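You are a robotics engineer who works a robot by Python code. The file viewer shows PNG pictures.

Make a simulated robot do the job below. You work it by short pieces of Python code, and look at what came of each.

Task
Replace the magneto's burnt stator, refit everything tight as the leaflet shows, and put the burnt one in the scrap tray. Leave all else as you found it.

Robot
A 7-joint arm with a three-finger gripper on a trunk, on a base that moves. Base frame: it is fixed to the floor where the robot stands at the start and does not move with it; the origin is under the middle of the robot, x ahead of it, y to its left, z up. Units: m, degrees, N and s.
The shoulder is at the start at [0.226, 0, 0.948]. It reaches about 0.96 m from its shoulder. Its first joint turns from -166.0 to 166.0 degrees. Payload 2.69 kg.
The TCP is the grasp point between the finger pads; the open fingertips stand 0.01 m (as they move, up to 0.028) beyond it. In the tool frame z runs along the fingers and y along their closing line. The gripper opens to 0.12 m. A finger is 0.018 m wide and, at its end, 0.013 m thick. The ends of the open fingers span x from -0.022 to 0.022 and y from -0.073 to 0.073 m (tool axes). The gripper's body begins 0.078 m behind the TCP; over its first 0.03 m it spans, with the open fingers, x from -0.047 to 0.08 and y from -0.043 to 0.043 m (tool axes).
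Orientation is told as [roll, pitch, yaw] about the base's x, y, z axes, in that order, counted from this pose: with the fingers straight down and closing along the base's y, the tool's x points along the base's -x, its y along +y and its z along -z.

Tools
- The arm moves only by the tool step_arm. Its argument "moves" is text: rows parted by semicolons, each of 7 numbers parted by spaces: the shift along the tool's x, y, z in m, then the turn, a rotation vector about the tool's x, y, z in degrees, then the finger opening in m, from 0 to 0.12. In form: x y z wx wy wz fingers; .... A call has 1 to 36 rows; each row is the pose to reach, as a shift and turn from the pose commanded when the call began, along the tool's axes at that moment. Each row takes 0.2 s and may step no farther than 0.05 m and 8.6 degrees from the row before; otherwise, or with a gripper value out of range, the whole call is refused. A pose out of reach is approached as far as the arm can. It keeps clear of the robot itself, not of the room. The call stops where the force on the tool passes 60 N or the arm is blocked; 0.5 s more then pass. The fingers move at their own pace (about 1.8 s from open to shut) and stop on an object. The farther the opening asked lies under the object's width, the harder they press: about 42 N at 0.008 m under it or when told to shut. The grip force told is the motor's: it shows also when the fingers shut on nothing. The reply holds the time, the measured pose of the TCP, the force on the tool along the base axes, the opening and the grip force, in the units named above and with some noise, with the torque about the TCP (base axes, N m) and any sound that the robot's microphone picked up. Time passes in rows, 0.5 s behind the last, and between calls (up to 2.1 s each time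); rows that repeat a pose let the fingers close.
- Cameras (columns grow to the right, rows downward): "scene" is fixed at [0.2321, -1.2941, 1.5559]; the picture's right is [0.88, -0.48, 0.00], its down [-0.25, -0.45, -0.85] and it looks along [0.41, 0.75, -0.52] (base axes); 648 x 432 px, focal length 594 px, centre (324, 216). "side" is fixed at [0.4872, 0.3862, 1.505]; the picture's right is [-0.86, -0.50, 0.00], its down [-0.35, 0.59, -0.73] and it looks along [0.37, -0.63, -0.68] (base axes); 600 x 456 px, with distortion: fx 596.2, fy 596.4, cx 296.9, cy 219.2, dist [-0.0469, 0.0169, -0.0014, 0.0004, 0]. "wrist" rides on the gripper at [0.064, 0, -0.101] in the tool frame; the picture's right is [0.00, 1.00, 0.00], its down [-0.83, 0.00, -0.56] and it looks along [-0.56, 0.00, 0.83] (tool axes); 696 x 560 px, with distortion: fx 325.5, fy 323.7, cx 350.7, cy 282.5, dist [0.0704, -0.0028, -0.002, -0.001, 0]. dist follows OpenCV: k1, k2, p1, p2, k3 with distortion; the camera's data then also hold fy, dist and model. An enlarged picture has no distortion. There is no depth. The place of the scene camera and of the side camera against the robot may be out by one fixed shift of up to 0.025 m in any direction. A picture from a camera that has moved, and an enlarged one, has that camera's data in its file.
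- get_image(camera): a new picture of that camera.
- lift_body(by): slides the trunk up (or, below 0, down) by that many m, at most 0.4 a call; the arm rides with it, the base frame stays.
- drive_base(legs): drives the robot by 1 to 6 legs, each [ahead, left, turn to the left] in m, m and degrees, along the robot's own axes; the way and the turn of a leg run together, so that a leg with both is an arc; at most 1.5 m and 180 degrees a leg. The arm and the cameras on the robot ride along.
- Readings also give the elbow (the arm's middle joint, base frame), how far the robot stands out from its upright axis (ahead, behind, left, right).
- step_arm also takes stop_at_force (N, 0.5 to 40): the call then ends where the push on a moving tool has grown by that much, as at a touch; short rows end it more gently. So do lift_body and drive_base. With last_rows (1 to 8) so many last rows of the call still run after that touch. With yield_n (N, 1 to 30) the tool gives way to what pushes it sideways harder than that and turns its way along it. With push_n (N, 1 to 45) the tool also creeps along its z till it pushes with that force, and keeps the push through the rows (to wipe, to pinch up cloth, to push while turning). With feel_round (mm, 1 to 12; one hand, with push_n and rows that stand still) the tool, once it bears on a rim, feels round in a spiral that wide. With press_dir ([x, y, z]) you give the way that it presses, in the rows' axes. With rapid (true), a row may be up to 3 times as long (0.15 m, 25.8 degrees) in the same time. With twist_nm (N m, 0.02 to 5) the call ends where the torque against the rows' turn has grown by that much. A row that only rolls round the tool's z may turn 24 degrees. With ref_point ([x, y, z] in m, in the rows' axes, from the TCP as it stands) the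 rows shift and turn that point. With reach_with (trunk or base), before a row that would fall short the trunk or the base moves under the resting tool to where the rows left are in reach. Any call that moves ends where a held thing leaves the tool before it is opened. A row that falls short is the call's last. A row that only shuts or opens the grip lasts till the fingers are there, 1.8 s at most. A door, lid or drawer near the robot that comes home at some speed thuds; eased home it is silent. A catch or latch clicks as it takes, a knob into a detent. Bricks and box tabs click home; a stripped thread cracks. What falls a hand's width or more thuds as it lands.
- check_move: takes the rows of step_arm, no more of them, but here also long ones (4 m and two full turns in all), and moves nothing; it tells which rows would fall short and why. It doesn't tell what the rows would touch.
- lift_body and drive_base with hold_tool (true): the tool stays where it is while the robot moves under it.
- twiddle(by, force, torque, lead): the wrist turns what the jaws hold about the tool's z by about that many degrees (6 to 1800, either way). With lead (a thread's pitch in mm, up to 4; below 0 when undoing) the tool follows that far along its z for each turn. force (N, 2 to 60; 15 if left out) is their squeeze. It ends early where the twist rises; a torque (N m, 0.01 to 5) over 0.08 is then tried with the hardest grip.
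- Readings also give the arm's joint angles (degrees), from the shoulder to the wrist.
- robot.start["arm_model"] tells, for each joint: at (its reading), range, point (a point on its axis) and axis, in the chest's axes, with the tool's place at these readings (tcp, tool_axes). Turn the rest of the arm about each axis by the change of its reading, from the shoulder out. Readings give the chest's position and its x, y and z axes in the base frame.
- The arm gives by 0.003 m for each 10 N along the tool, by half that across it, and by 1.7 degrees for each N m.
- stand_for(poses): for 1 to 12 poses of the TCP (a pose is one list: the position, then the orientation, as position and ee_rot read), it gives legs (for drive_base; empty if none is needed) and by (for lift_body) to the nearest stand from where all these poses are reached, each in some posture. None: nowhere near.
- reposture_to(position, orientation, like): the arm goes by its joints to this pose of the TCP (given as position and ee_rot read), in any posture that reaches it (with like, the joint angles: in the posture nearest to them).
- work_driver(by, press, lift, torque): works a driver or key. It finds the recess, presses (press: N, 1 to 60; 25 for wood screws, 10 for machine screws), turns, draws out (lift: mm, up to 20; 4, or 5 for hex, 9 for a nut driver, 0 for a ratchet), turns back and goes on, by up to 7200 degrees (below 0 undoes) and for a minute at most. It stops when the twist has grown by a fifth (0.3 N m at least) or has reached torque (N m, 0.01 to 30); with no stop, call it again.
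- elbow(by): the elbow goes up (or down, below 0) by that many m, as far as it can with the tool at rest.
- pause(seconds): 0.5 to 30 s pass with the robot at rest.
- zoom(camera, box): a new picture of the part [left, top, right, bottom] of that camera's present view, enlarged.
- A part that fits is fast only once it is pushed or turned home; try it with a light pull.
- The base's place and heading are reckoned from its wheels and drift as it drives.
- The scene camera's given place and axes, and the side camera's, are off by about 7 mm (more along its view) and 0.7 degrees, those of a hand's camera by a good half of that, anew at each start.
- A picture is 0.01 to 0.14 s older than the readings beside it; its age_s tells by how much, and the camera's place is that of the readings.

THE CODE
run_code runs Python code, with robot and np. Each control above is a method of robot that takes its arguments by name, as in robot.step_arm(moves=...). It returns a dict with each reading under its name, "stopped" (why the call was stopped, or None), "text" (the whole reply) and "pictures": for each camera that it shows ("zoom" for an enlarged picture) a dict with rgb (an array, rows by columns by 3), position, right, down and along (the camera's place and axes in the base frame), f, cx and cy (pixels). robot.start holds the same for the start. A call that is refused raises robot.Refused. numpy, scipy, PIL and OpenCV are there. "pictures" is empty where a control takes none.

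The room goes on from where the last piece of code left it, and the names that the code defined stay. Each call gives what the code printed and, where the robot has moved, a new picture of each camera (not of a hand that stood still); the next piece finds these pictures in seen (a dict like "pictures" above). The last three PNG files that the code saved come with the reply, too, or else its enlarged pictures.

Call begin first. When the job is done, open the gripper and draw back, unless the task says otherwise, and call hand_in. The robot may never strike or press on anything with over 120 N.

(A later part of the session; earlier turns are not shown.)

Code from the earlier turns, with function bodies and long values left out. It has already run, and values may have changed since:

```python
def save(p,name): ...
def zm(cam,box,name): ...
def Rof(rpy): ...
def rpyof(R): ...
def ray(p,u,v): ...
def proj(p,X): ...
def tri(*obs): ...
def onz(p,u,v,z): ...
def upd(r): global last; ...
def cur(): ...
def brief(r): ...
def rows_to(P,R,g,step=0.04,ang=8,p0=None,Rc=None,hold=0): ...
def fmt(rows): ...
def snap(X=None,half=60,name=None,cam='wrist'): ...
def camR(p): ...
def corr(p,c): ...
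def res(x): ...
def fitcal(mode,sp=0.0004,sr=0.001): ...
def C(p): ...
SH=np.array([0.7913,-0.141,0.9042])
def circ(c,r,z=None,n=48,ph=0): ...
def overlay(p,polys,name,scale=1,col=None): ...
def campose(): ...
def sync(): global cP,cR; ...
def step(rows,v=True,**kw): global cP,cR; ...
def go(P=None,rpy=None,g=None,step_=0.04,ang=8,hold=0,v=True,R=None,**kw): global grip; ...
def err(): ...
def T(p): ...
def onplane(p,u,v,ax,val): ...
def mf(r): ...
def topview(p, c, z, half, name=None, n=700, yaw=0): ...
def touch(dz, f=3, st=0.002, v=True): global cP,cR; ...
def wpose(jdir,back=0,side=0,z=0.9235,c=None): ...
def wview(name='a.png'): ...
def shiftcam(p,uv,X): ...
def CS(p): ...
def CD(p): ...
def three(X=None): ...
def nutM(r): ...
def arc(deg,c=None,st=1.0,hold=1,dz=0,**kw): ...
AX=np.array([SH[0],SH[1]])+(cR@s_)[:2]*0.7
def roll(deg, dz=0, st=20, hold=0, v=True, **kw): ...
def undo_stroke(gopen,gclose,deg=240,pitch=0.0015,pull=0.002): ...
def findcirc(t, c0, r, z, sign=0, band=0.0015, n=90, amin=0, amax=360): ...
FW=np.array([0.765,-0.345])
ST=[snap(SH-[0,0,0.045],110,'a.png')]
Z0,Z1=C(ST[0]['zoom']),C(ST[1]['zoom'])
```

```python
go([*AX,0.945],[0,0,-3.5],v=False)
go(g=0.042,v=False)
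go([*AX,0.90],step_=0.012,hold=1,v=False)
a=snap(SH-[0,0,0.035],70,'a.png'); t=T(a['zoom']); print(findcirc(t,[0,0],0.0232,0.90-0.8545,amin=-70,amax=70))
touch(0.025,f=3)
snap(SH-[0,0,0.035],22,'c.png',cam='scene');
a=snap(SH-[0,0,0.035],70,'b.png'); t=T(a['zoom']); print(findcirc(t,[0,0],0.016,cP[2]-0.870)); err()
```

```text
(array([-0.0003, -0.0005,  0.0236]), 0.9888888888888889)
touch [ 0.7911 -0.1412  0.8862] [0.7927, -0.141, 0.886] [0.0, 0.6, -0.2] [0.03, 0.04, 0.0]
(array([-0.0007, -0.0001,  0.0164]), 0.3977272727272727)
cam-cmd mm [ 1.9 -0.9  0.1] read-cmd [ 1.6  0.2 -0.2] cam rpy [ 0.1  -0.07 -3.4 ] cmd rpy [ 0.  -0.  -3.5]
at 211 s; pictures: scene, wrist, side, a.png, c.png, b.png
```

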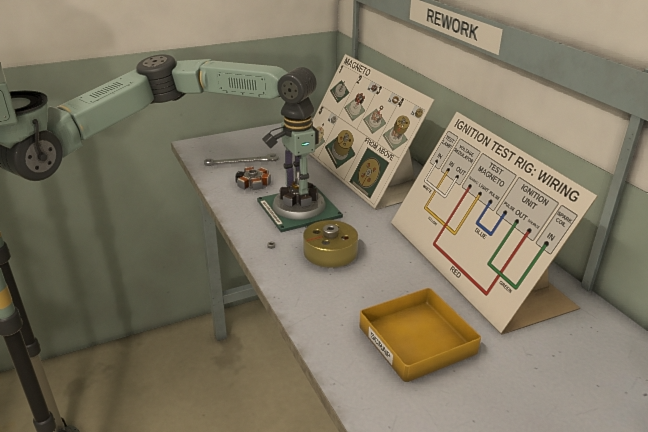

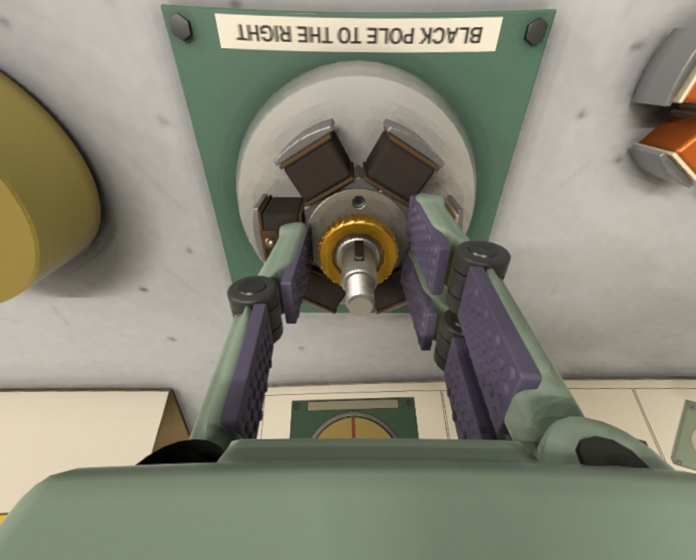

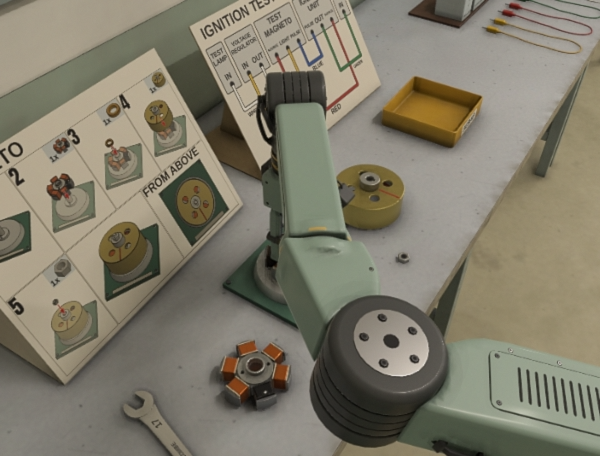

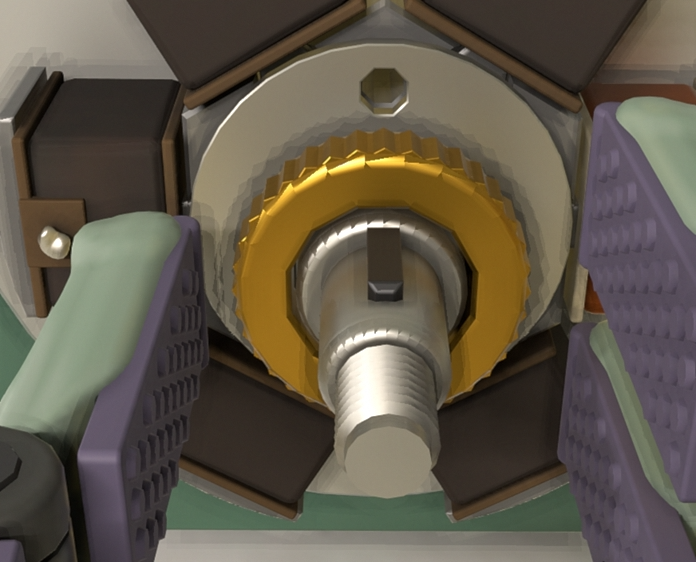

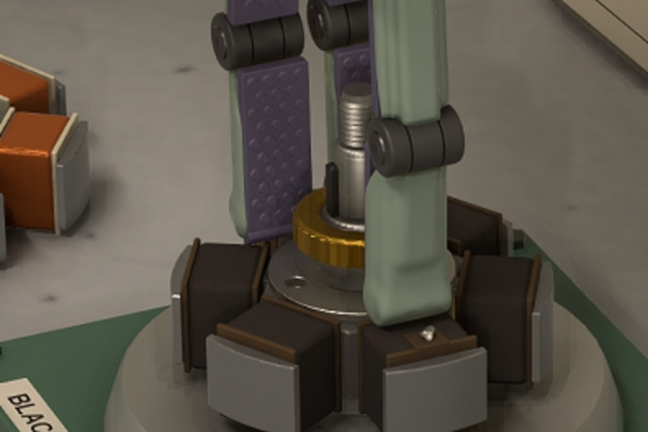

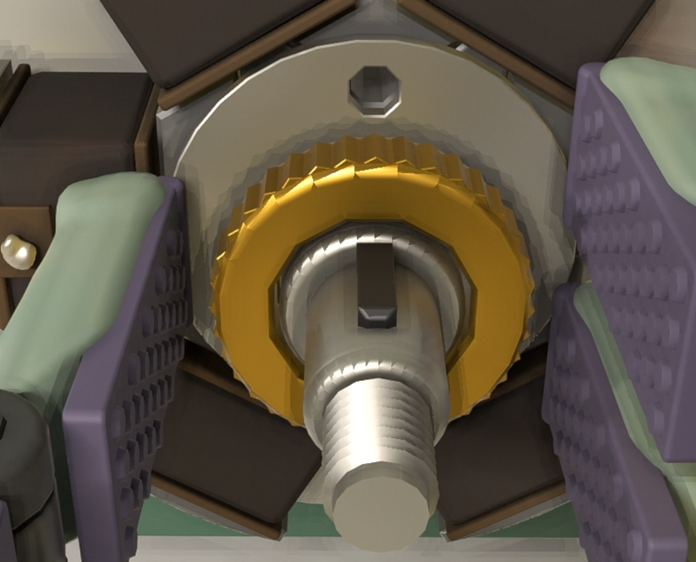

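```python
ring_ref=a
ringS=snap(SH-[0,0,0.035],22,cam='scene')
AX=AX+np.array([-0.0004,0.0])
go([*AX,0.8935],hold=1,v=False)
go(g=0.0,hold=2)
a=snap(SH-[0,0,0.035],70,'a.png')
for k in range(14):
    r=roll(3,st=1.5,hold=1,v=False); print(3*k+3,r['ee_rot'],mf(r),r['torque'],r['opening'])
a=snap(SH-[0,0,0.035],70,'b.png');snap(SH-[0,0,0.035],22,'c.png',cam='scene');
```

```text
t 212.9 p [0.7919, -0.1418, 0.8913] rot [0.0, -0.1, -3.5] F [1.0, -2.8, -0.4] T [-0.01, -0.02, -0.03] op 0.0324 ff 42.1 j [-27.3, 100.5, 87.2, 81.5, 80.1, 94.1, 128.7] stop None
    ['mean force: [0.08, -1.5, -0.06]', "joints allow a turn about the tool's z of: [40.0, -310.0]"]
3 [-0.1, -0.2, -1.4] [ 2.  -3.6 -0.2] [0.0, 0.01, -0.34] 0.0324
6 [-0.1, -0.4, 2.1] [-0.5 -3.  -0.2] [0.01, -0.01, -0.37] 0.0324
9 [-0.1, -0.3, 5.7] [-0.7 -2.5  0.4] [0.04, -0.01, -0.04] 0.0324
12 [0.0, -0.3, 8.0] [-1.7 -2.3 -0.2] [-0.03, -0.02, -0.29] 0.0324
15 [0.0, -0.3, 11.0] [-1.  -2.3  0.2] [0.06, 0.01, -0.29] 0.0324
18 [0.0, -0.3, 14.1] [-0.3 -2.5  0.4] [0.0, -0.06, -0.22] 0.0324
21 [-0.1, -0.2, 17.3] [-0.7 -2.   0. ] [0.07, 0.01, -0.17] 0.0324
24 [0.0, -0.3, 20.5] [-0.8 -2.9 -0.3] [0.05, -0.02, -0.05] 0.0324
27 [-0.1, -0.2, 23.6] [-1.6 -2.6  0.4] [0.0, -0.05, -0.08] 0.0324
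30 [-0.1, -0.1, 26.5] [-1.4 -2.2  0.2] [0.02, 0.0, -0.06] 0.0324
33 [-0.1, -0.2, 29.5] [-1.5 -1.9  0.4] [0.02, 0.01, -0.04] 0.0324
36 [0.0, -0.1, 32.6] [-1.5 -3.8 -0.4] [0.01, -0.02, -0.04] 0.0324
39 [-0.1, -0.1, 35.4] [-1.5 -2.4 -0.7] [0.01, -0.02, -0.08] 0.0324
42 [0.0, -0.1, 38.8] [-1.6 -2.4  0.3] [0.02, -0.06, -0.01] 0.0324
at 223 s; pictures: scene, wrist, side, a.png, b.png, c.png
```

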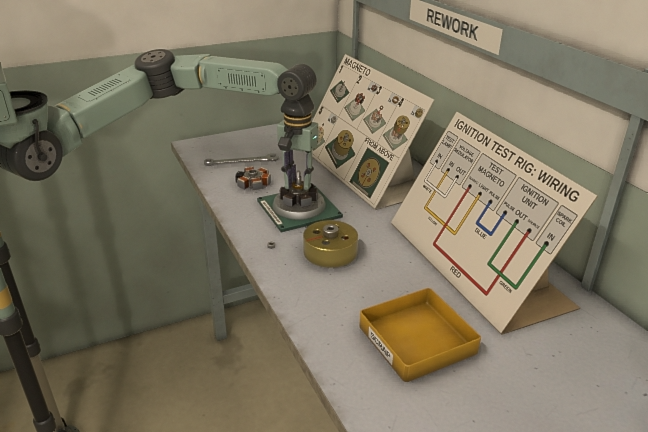

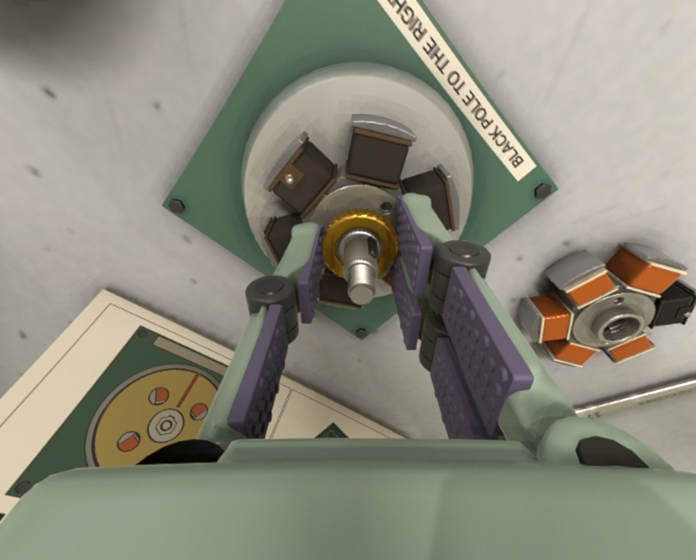

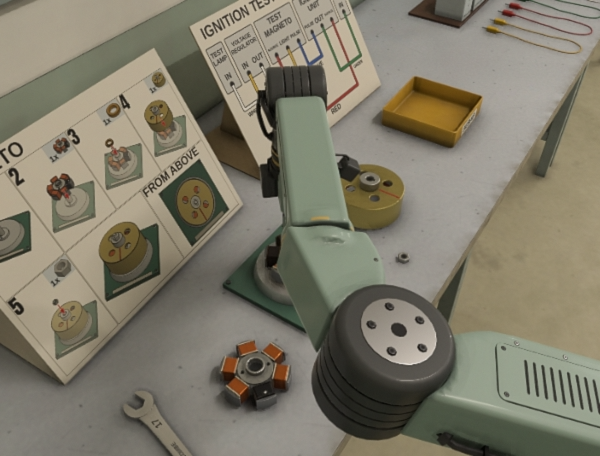

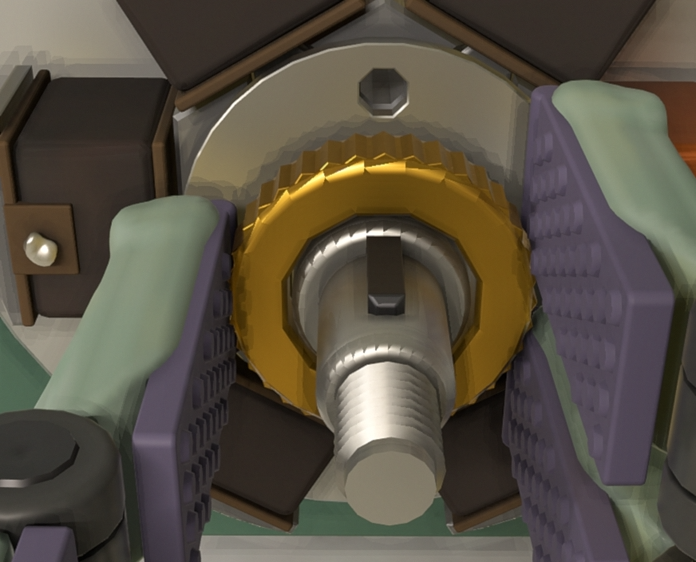

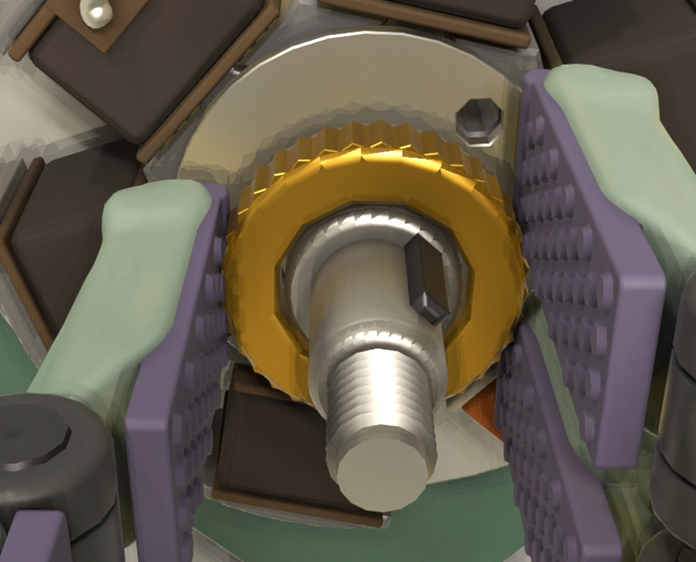

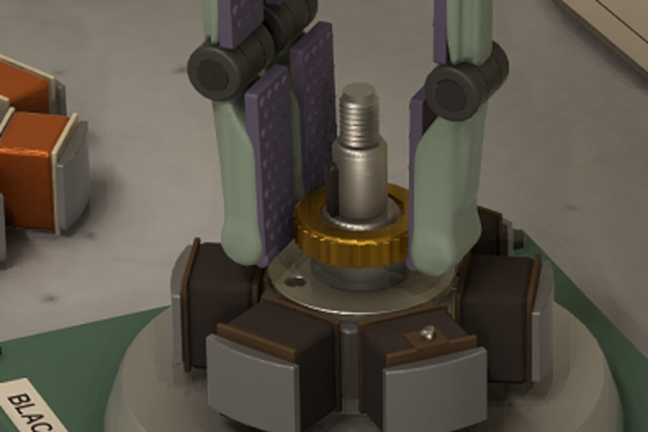

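```python
go(g=0.027,v=False)
r=roll(198,0.0015*240/360,st=20,hold=2); ringturn=240
r=go(cP+[0,0,0.003],hold=2); fr=mf(r)[2]>-1.5
if not fr:
    go(cP-[0,0,0.003],v=False)
    for k in range(2):
        fr=undo_stroke(0.041,0.027,pull=0.003); ringturn+=240
        if fr: break
a=snap(SH-[0,0,0.035],70,'b.png');snap(SH-[0,0,0.035],22,'c.png',cam='scene');
```

```text
t 226.4 p [0.7909, -0.142, 0.8941] rot [0.1, 0.0, -123.4] F [-1.1, -2.2, -0.3] T [-0.02, 0.05, -0.02] op 0.0324 ff 21.4 j [-27.0, 109.6, 97.8, 81.6, 69.4, 85.4, -109.0] stop None
    ['mean force: [-2.06, -1.24, -0.22]', "joints allow a turn about the tool's z of: [280.0, -70.0]"]
t 227.1 p [0.791, -0.142, 0.8941] rot [0.0, -0.1, -123.5] F [-2.5, -3.0, -5.4] T [0.01, 0.02, 0.03] op 0.0324 ff 22.2 j [-27.0, 109.6, 97.8, 81.6, 69.3, 85.5, -108.9] stop None
    ['mean force: [-2.01, -2.84, -5.48]', "joints allow a turn about the tool's z of: [280.0, -70.0]"]
z 0.8985 op 0.0324 0.0324 F [-1.   -2.3   0.16] [-1.7  -2.43 -5.45] T [0.02, 0.0, -0.02] None 
z 0.8995 op 0.0326 0.0326 F [-1.36 -1.49  0.97] [-1.05 -2.82 -5.63] T [-0.02, 0.04, 0.01] None
at 244 s; pictures: scene, wrist, side, b.png, c.png
```

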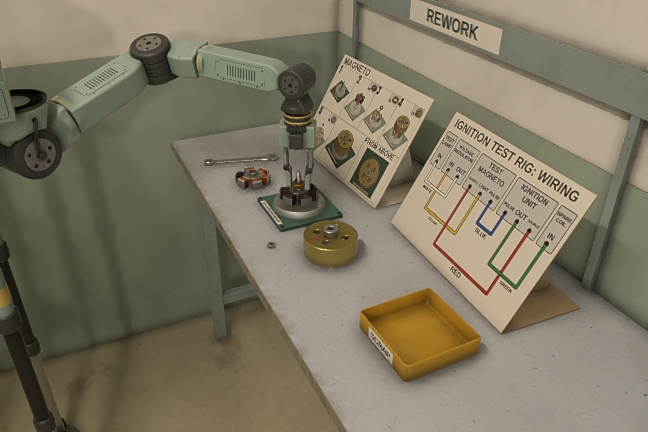

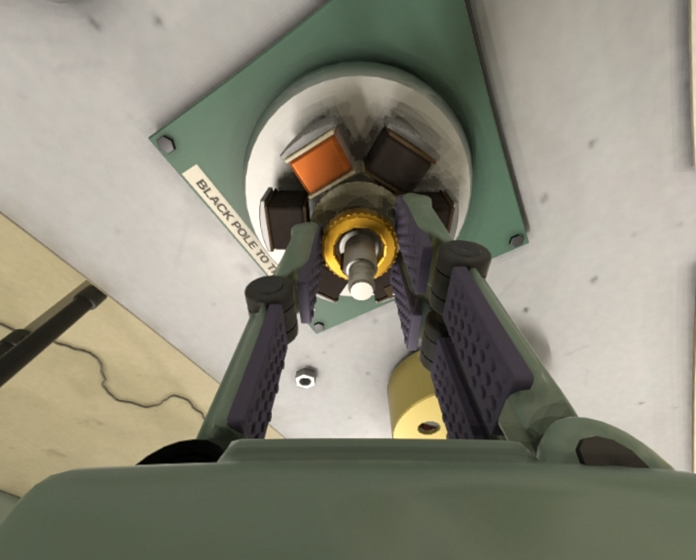

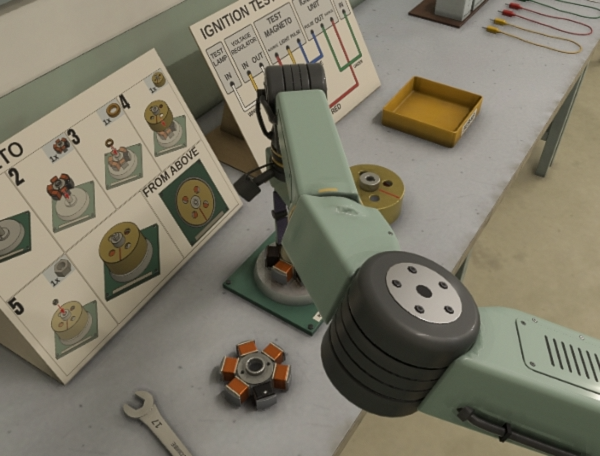

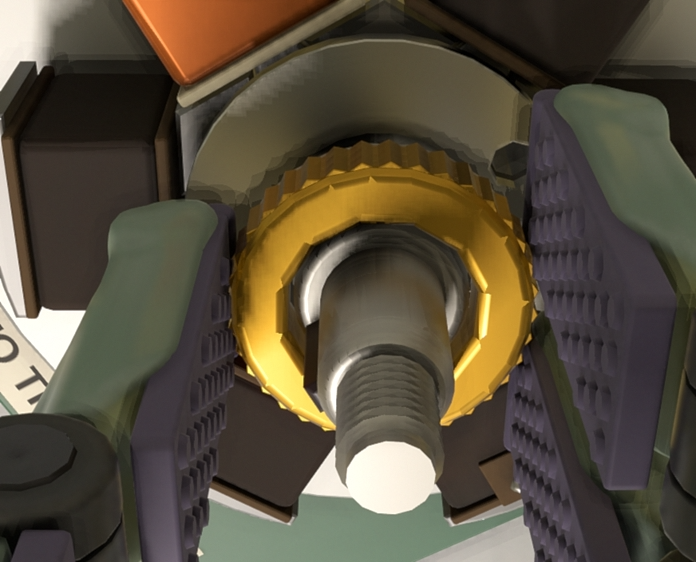

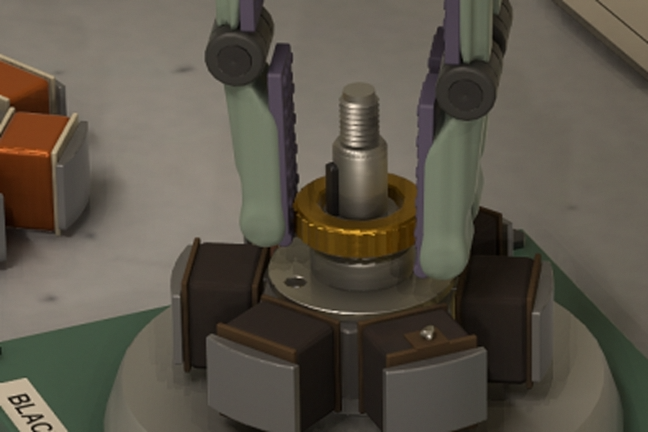

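```python
for k in range(6):
    fr=undo_stroke(0.041,0.026,pull=0.003); ringturn+=240
    if fr: break
print(ringturn)
a=snap(SH-[0,0,0.035],70,'b.png');snap(SH-[0,0,0.035],22,'c.png',cam='scene');
```

```text
z 0.9005 op 0.0321 0.0321 F [-0.27  0.02  0.5 ] [-0.67 -0.41 -6.02] T [0.01, -0.01, -0.01] None 
z 0.9015 op 0.0324 0.0324 F [-0.22  0.1  -0.38] [-0.11 -0.06  0.39] T [-0.05, 0.0, 0.02] None FREE
1200
at 260 s; pictures: scene, wrist, side, b.png, c.png
```

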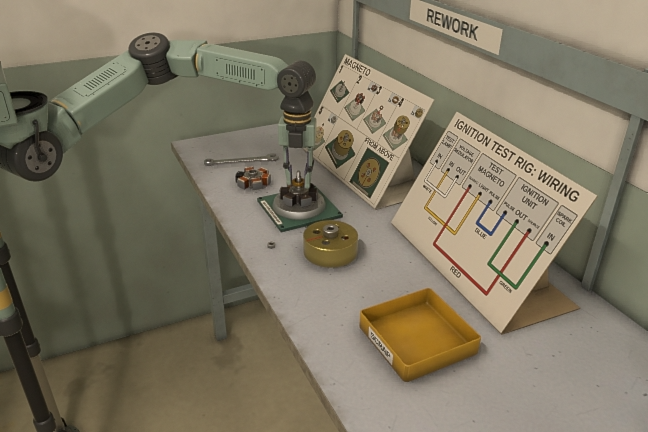

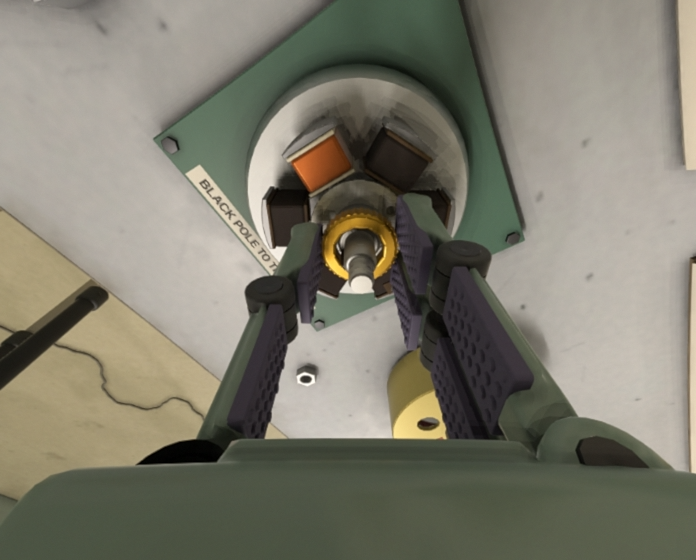

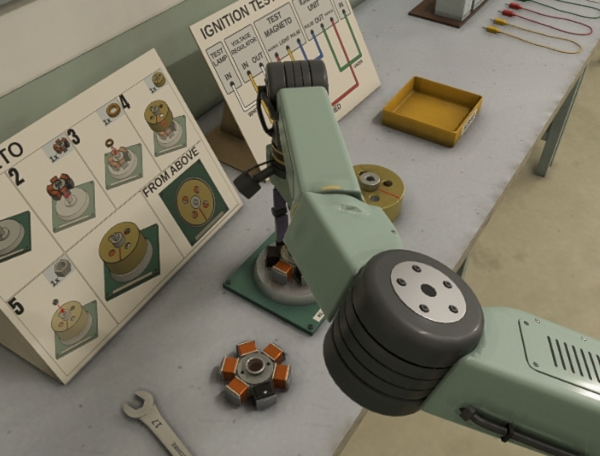

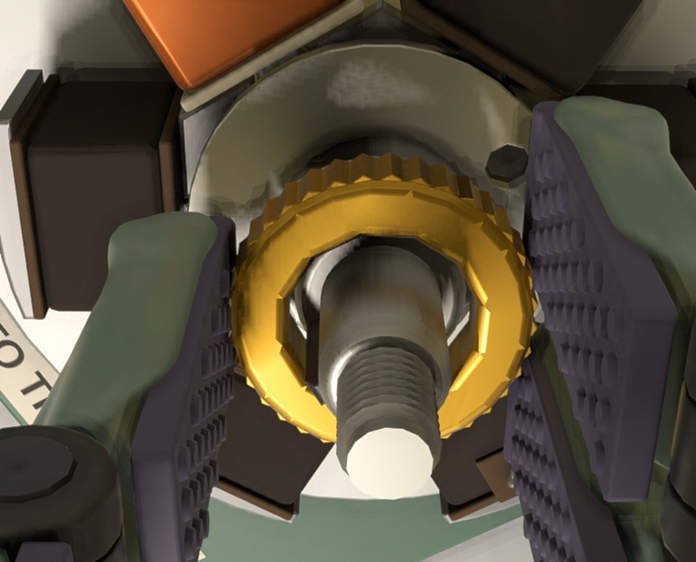

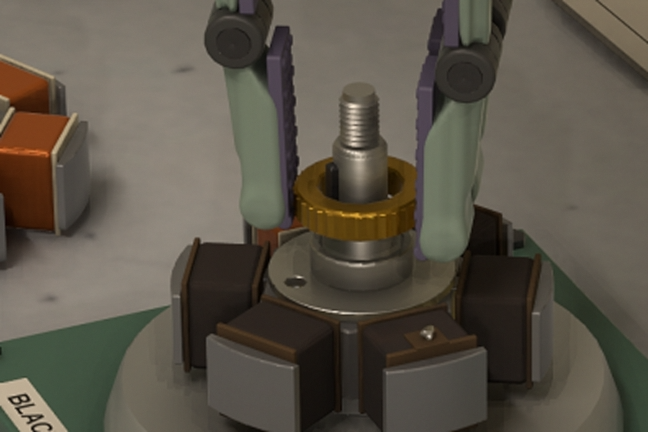

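```python
r=go(cP+[0,0,0.045],step_=0.004,stop_at_force=4)
if not r['stopped']:
    go(cP+[0,0,0.012],v=False)
    roll(-240,st=20,v=False)
    RING=np.array([0.655,-0.15])
    go([*RING,0.955],[0,0,0],v=False)
    ringhand=snap(cP+cR@[0,0,0.024],60,'a.png')
    go([*RING,0.85],v=False); go([*RING,0.837],step_=0.01,v=False)
    touch(0.014,f=2.5,st=0.001); RINGZ=cP[2]
    snap([*RING,0.81],20,'c.png',cam='scene')
```

```text
t 262.4 p [0.7912, -0.1417, 0.9446] rot [0.1, 0.2, -123.5] F [0.3, -0.4, -0.1] T [0.01, 0.01, 0.02] op 0.0324 ff 24.2 j [-26.6, 112.7, 94.3, 78.5, 67.2, 90.4, -107.6] stop None
    ["joints allow a turn about the tool's z of: [280.0, -70.0]"]
touch [ 0.655  -0.15    0.8284] [0.6558, -0.1499, 0.8282] [-0.2, 0.4, -0.3] [-0.04, 0.0, 0.02]
at 271 s; pictures: scene, wrist, side, a.png, c.png
```

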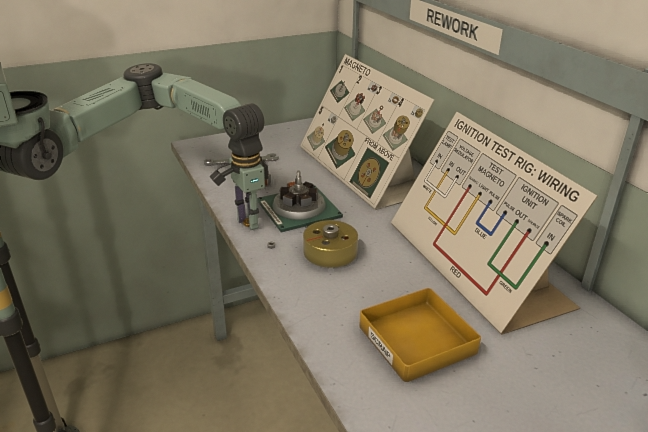

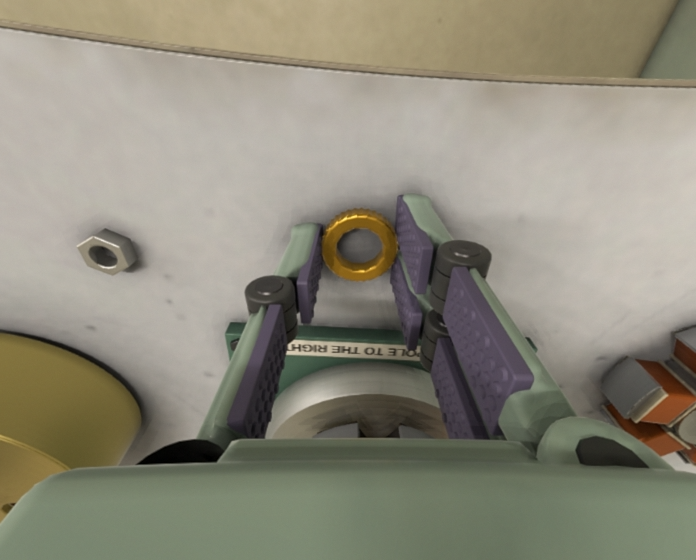

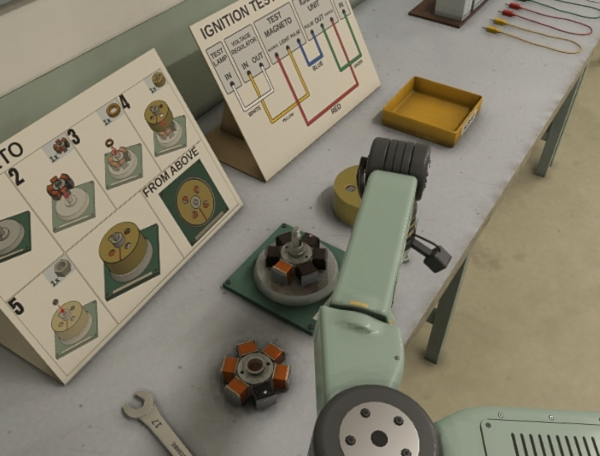

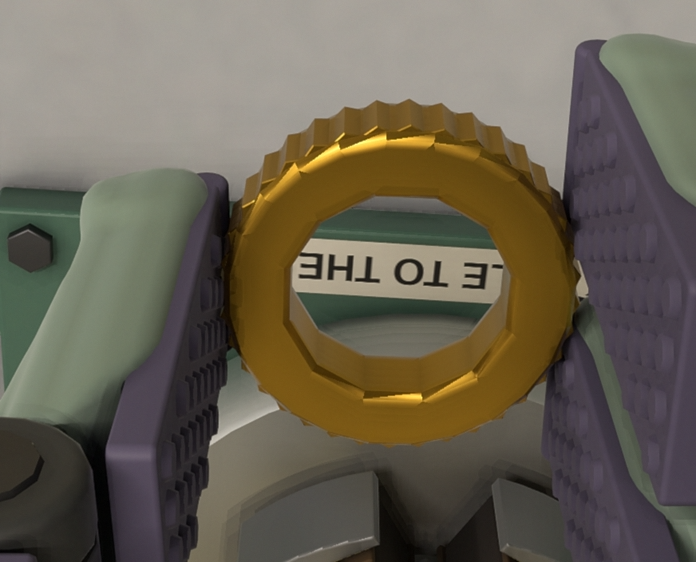

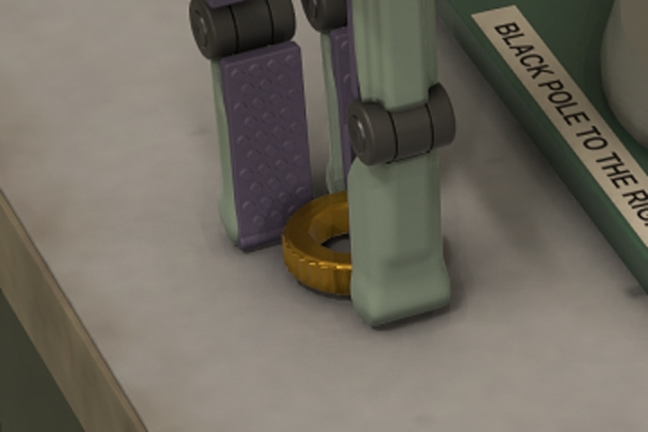

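```python
go(g=0.045,hold=1,v=False)
go(cP+[0,0,0.04],step_=0.015,v=False)
go([cP[0],cP[1],0.95],v=False)
go([*AX,0.95],[0,0,-3.5],g=0.115,v=False)
go([*AX,0.90],step_=0.015,hold=2,v=False)
old0=snap(SH-[0,0,0.05],125,'a.png')
r=go([*AX,0.858],step_=0.004,stop_at_force=4); err()
old1=snap(SH-[0,0,0.05],150,'b.png');snap(SH-[0,0,0.05],35,'c.png',cam='scene');
```

```text
t 278.9 p [0.7909, -0.1413, 0.8585] rot [0.2, -0.3, -3.3] F [0.2, 0.0, 0.9] T [-0.01, 0.01, 0.01] op 0.1154 ff 0.1 j [-27.7, 96.0, 86.9, 83.0, 84.7, 93.7, 127.5] stop None
    ["joints allow a turn about the tool's z of: [40.0, -300.0]"]
cam-cmd mm [ 1.3  0.2 -0.1] read-cmd [ 0.2 -0.1  0.5] cam rpy [ 0.24 -0.27 -3.26] cmd rpy [ 0.   0.  -3.5]
at 279 s; pictures: scene, wrist, side, a.png, b.png, c.png
```

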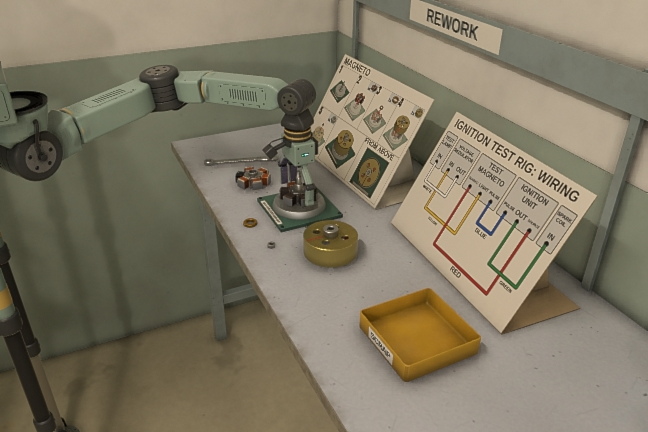

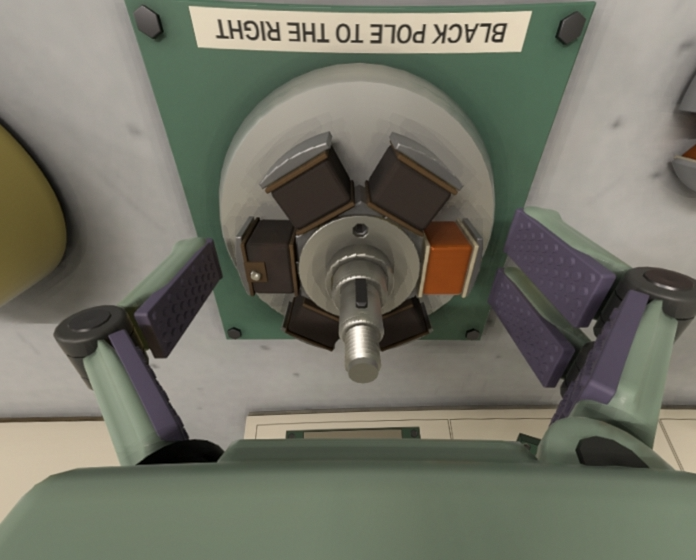

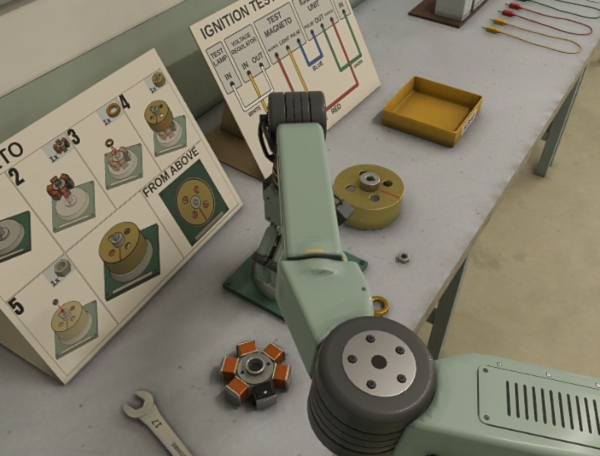

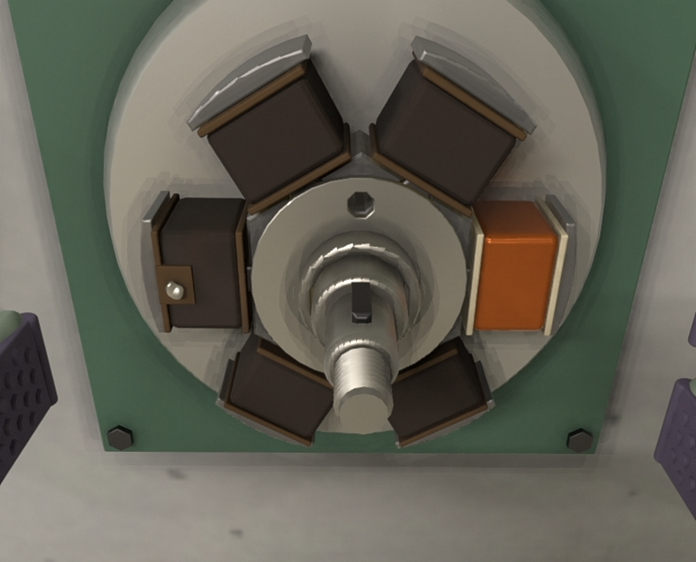

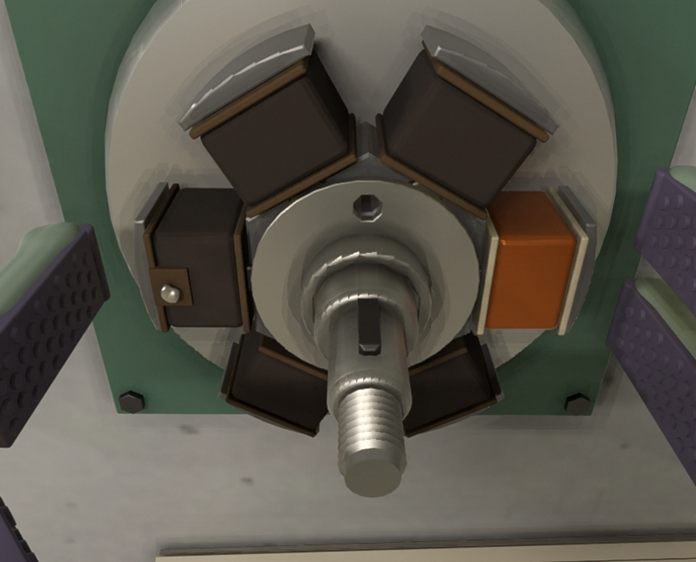

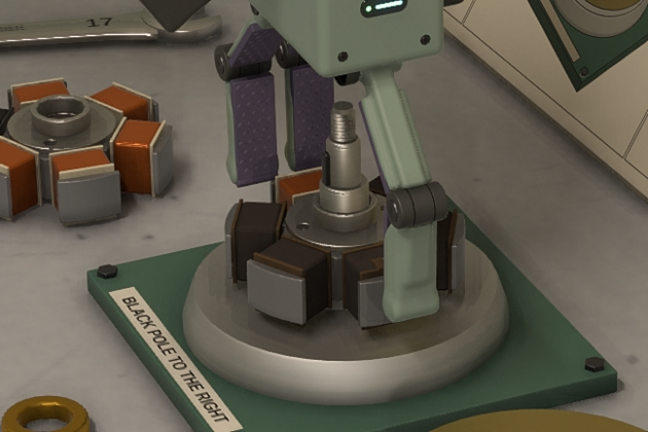

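```python
go(cP-[0,0,0.001],v=False)
go(g=0.082,hold=3)
OLDGRIP=(cP.copy(),cR.copy())
old2=snap(cP+cR@[0,0,0.005],150,'a.png');snap(SH-[0,0,0.05],35,'c.png',cam='scene')
for k in range(6):
    r=go(cP+[0,0,0.003],step_=0.0015,hold=2,v=False); print('%.4f'%cP[2],r['position'],mf(r),r['torque'],r['opening'],r['stopped'])
    if abs(mf(r)[2])>20: break
old3=snap(cP+cR@[0,0,0.005],150,'b.png')
```

```text
t 281.5 p [0.7912, -0.1418, 0.8586] rot [0.1, -0.3, -3.3] F [0.6, -2.0, 1.4] T [-0.06, 0.01, -0.02] op 0.0957 ff 41.9 j [-27.6, 95.9, 86.9, 83.0, 84.7, 93.7, 127.6] stop None
    ['mean force: [-0.09, -1.0, 0.59]', "joints allow a turn about the tool's z of: [40.0, -300.0]"]
0.8600 [0.7912, -0.1417, 0.8586] [-0.53 -1.4  -4.27] [-0.03, 0.02, -0.02] 0.0957 None
0.8630 [0.7921, -0.1422, 0.8608] [-2.42 -2.09 -6.77] [-0.01, 0.05, 0.03] 0.0957 None
0.8660 [0.7915, -0.1421, 0.8638] [-2.21 -2.39 -6.91] [-0.01, 0.03, 0.01] 0.0957 None
0.8690 [0.7916, -0.1423, 0.8672] [-1.61 -0.94 -6.33] [-0.01, 0.02, 0.04] 0.0957 None
0.8720 [0.791, -0.1416, 0.8701] [ 0.24 -2.17 -6.73] [-0.07, 0.01, 0.03] 0.0957 None
0.8750 [0.7909, -0.1417, 0.8738] [-0.82 -0.51 -6.44] [0.01, 0.04, 0.0] 0.0957 None
at 287 s; pictures: scene, wrist, side, a.png, c.png, b.png
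```

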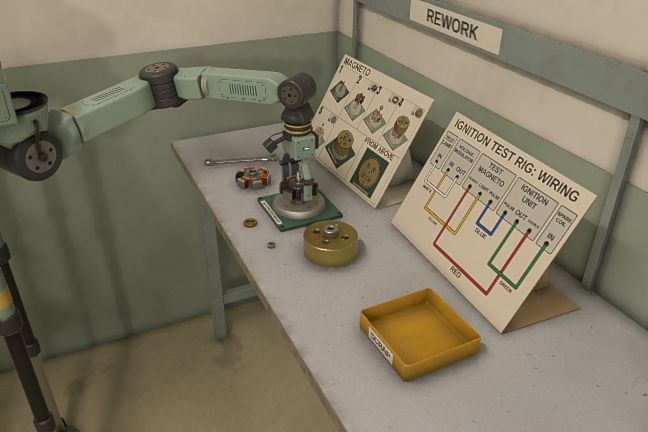

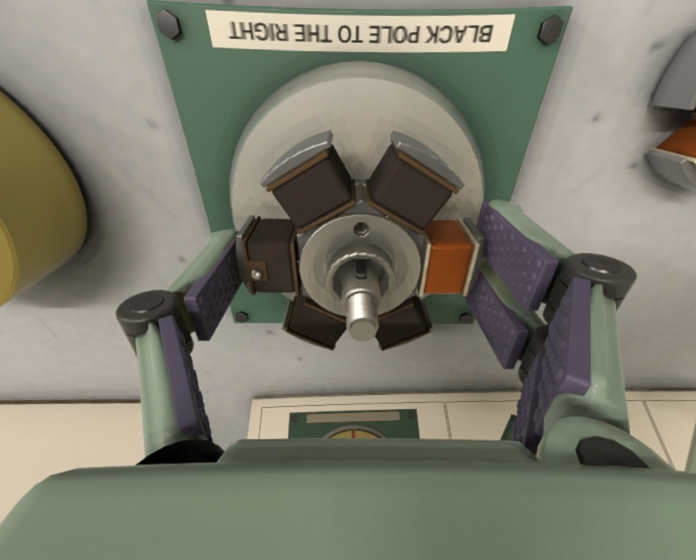

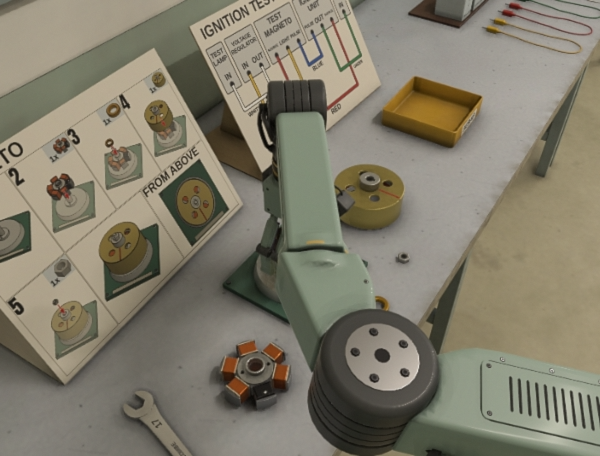

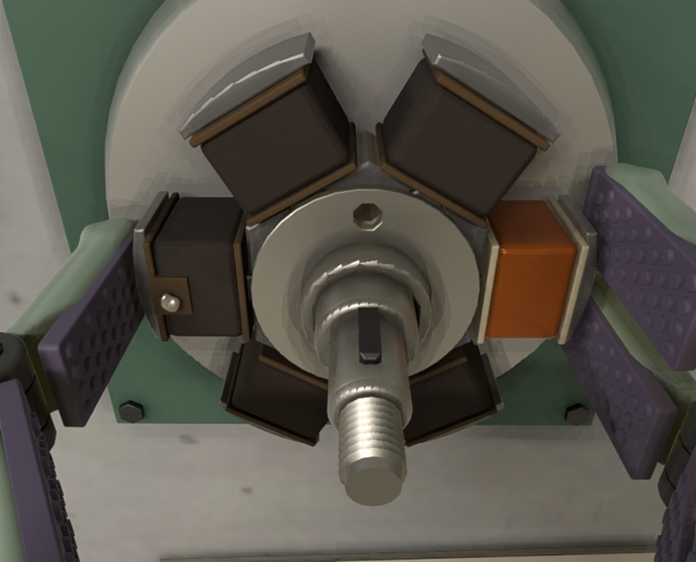

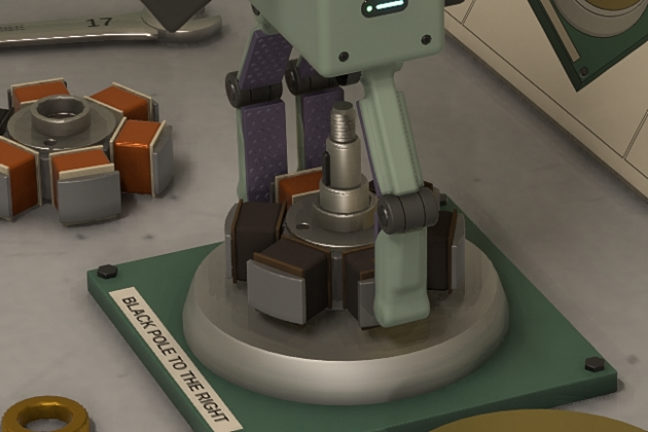

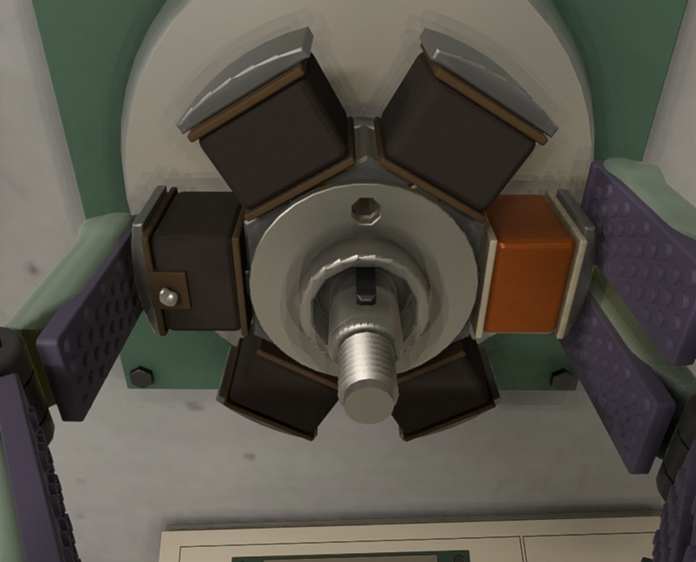

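```python
oldlog=[]
for k in range(8):
    r=go(cP+[0,0,0.01],step_=0.003,hold=2,v=False); print('%.4f'%cP[2],r['position'],mf(r),r['torque'],r['opening'],r['stopped'])
    oldlog.append((cP.copy(),snap()))
    if abs(mf(r)[2])>20: break
old4=snap(cP+cR@[0,0,0.005],150,'b.png');snap(SH-[0,0,0.02],45,'c.png',cam='scene');
```

```text
0.8850 [0.7915, -0.1417, 0.8821] [-2.39 -2.11 -6.78] [-0.05, 0.03, 0.01] 0.0957 None
0.8950 [0.7915, -0.1418, 0.8937] [-1.19 -2.14 -6.36] [-0.03, 0.08, 0.01] 0.0957 None
0.9050 [0.7922, -0.1425, 0.9054] [ 0.11  0.38 -5.61] [-0.01, 0.0, 0.04] 0.0957 None
0.9150 [0.7929, -0.1416, 0.9151] [ 0.22 -0.15 -6.28] [0.01, 0.01, 0.0] 0.0957 None
0.9250 [0.7931, -0.1412, 0.9256] [ 0.22 -0.03 -6.53] [-0.05, -0.05, -0.01] 0.0957 None
0.9350 [0.7908, -0.1404, 0.9363] [ 0.33  0.4  -5.74] [0.0, 0.02, 0.02] 0.0957 None
0.9450 [0.7921, -0.1397, 0.9452] [-0.11 -0.32 -6.18] [0.02, -0.01, 0.01] 0.0957 None
0.9550 [0.7931, -0.1403, 0.9557] [-0.03 -0.29 -6.4 ] [-0.04, 0.01, 0.0] 0.0957 None
at 297 s; pictures: scene, wrist, side, b.png, c.png
```

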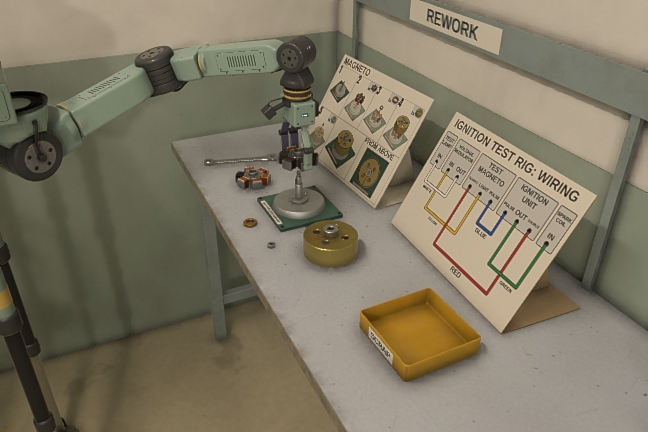

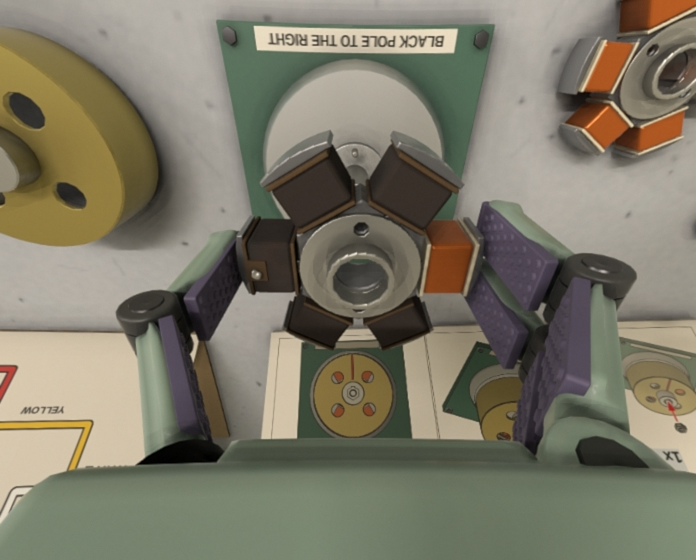

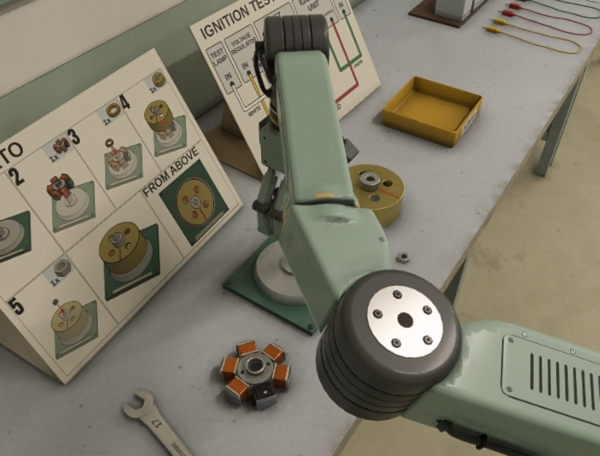

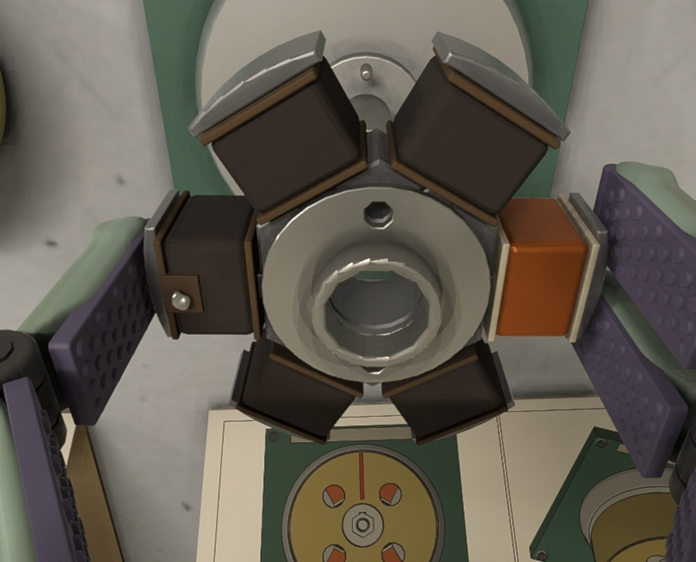

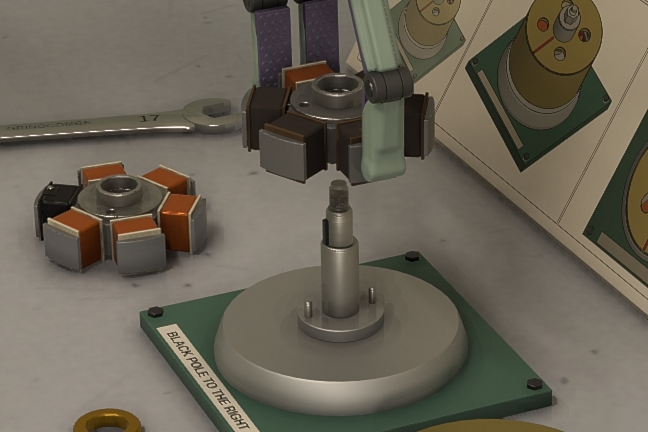

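```python
OLD=np.array([0.67,-0.47])
go([0.68,-0.25,0.955],step_=0.02,v=False)
go([*OLD,0.955],step_=0.02,v=False)
go([*OLD,0.845],step_=0.012,hold=1)
touch(0.03,f=4,st=0.002)
for k in range(5):
    r=go(cP-[0,0,0.001],hold=2,v=False); print(cP[2],r['position'],mf(r))
    if mf(r)[2]>-1.5: break
snap([*OLD,0.82],50,'c.png',cam='scene');
```

```text
t 305.5 p [0.6717, -0.4697, 0.8455] rot [0.1, -0.1, -3.4] F [0.5, -0.1, -6.5] T [-0.03, 0.01, 0.02] op 0.0962 ff 41.9 j [14.8, 97.0, 92.2, 63.5, 83.0, 91.1, 105.1] stop None
    ["joints allow a turn about the tool's z of: [60.0, -280.0]"]
touch [ 0.67   -0.47    0.8279] [0.6733, -0.471, 0.8275] [0.0, -0.7, -4.6] [0.07, -0.02, 0.0]
0.8268678117585863 [0.6722, -0.4707, 0.8281] [-0.59 -0.67 -2.48]
0.8258678117585863 [0.6725, -0.4705, 0.8281] [-0.24 -0.04 -0.49]
at 310 s; pictures: scene, wrist, side, c.png
```

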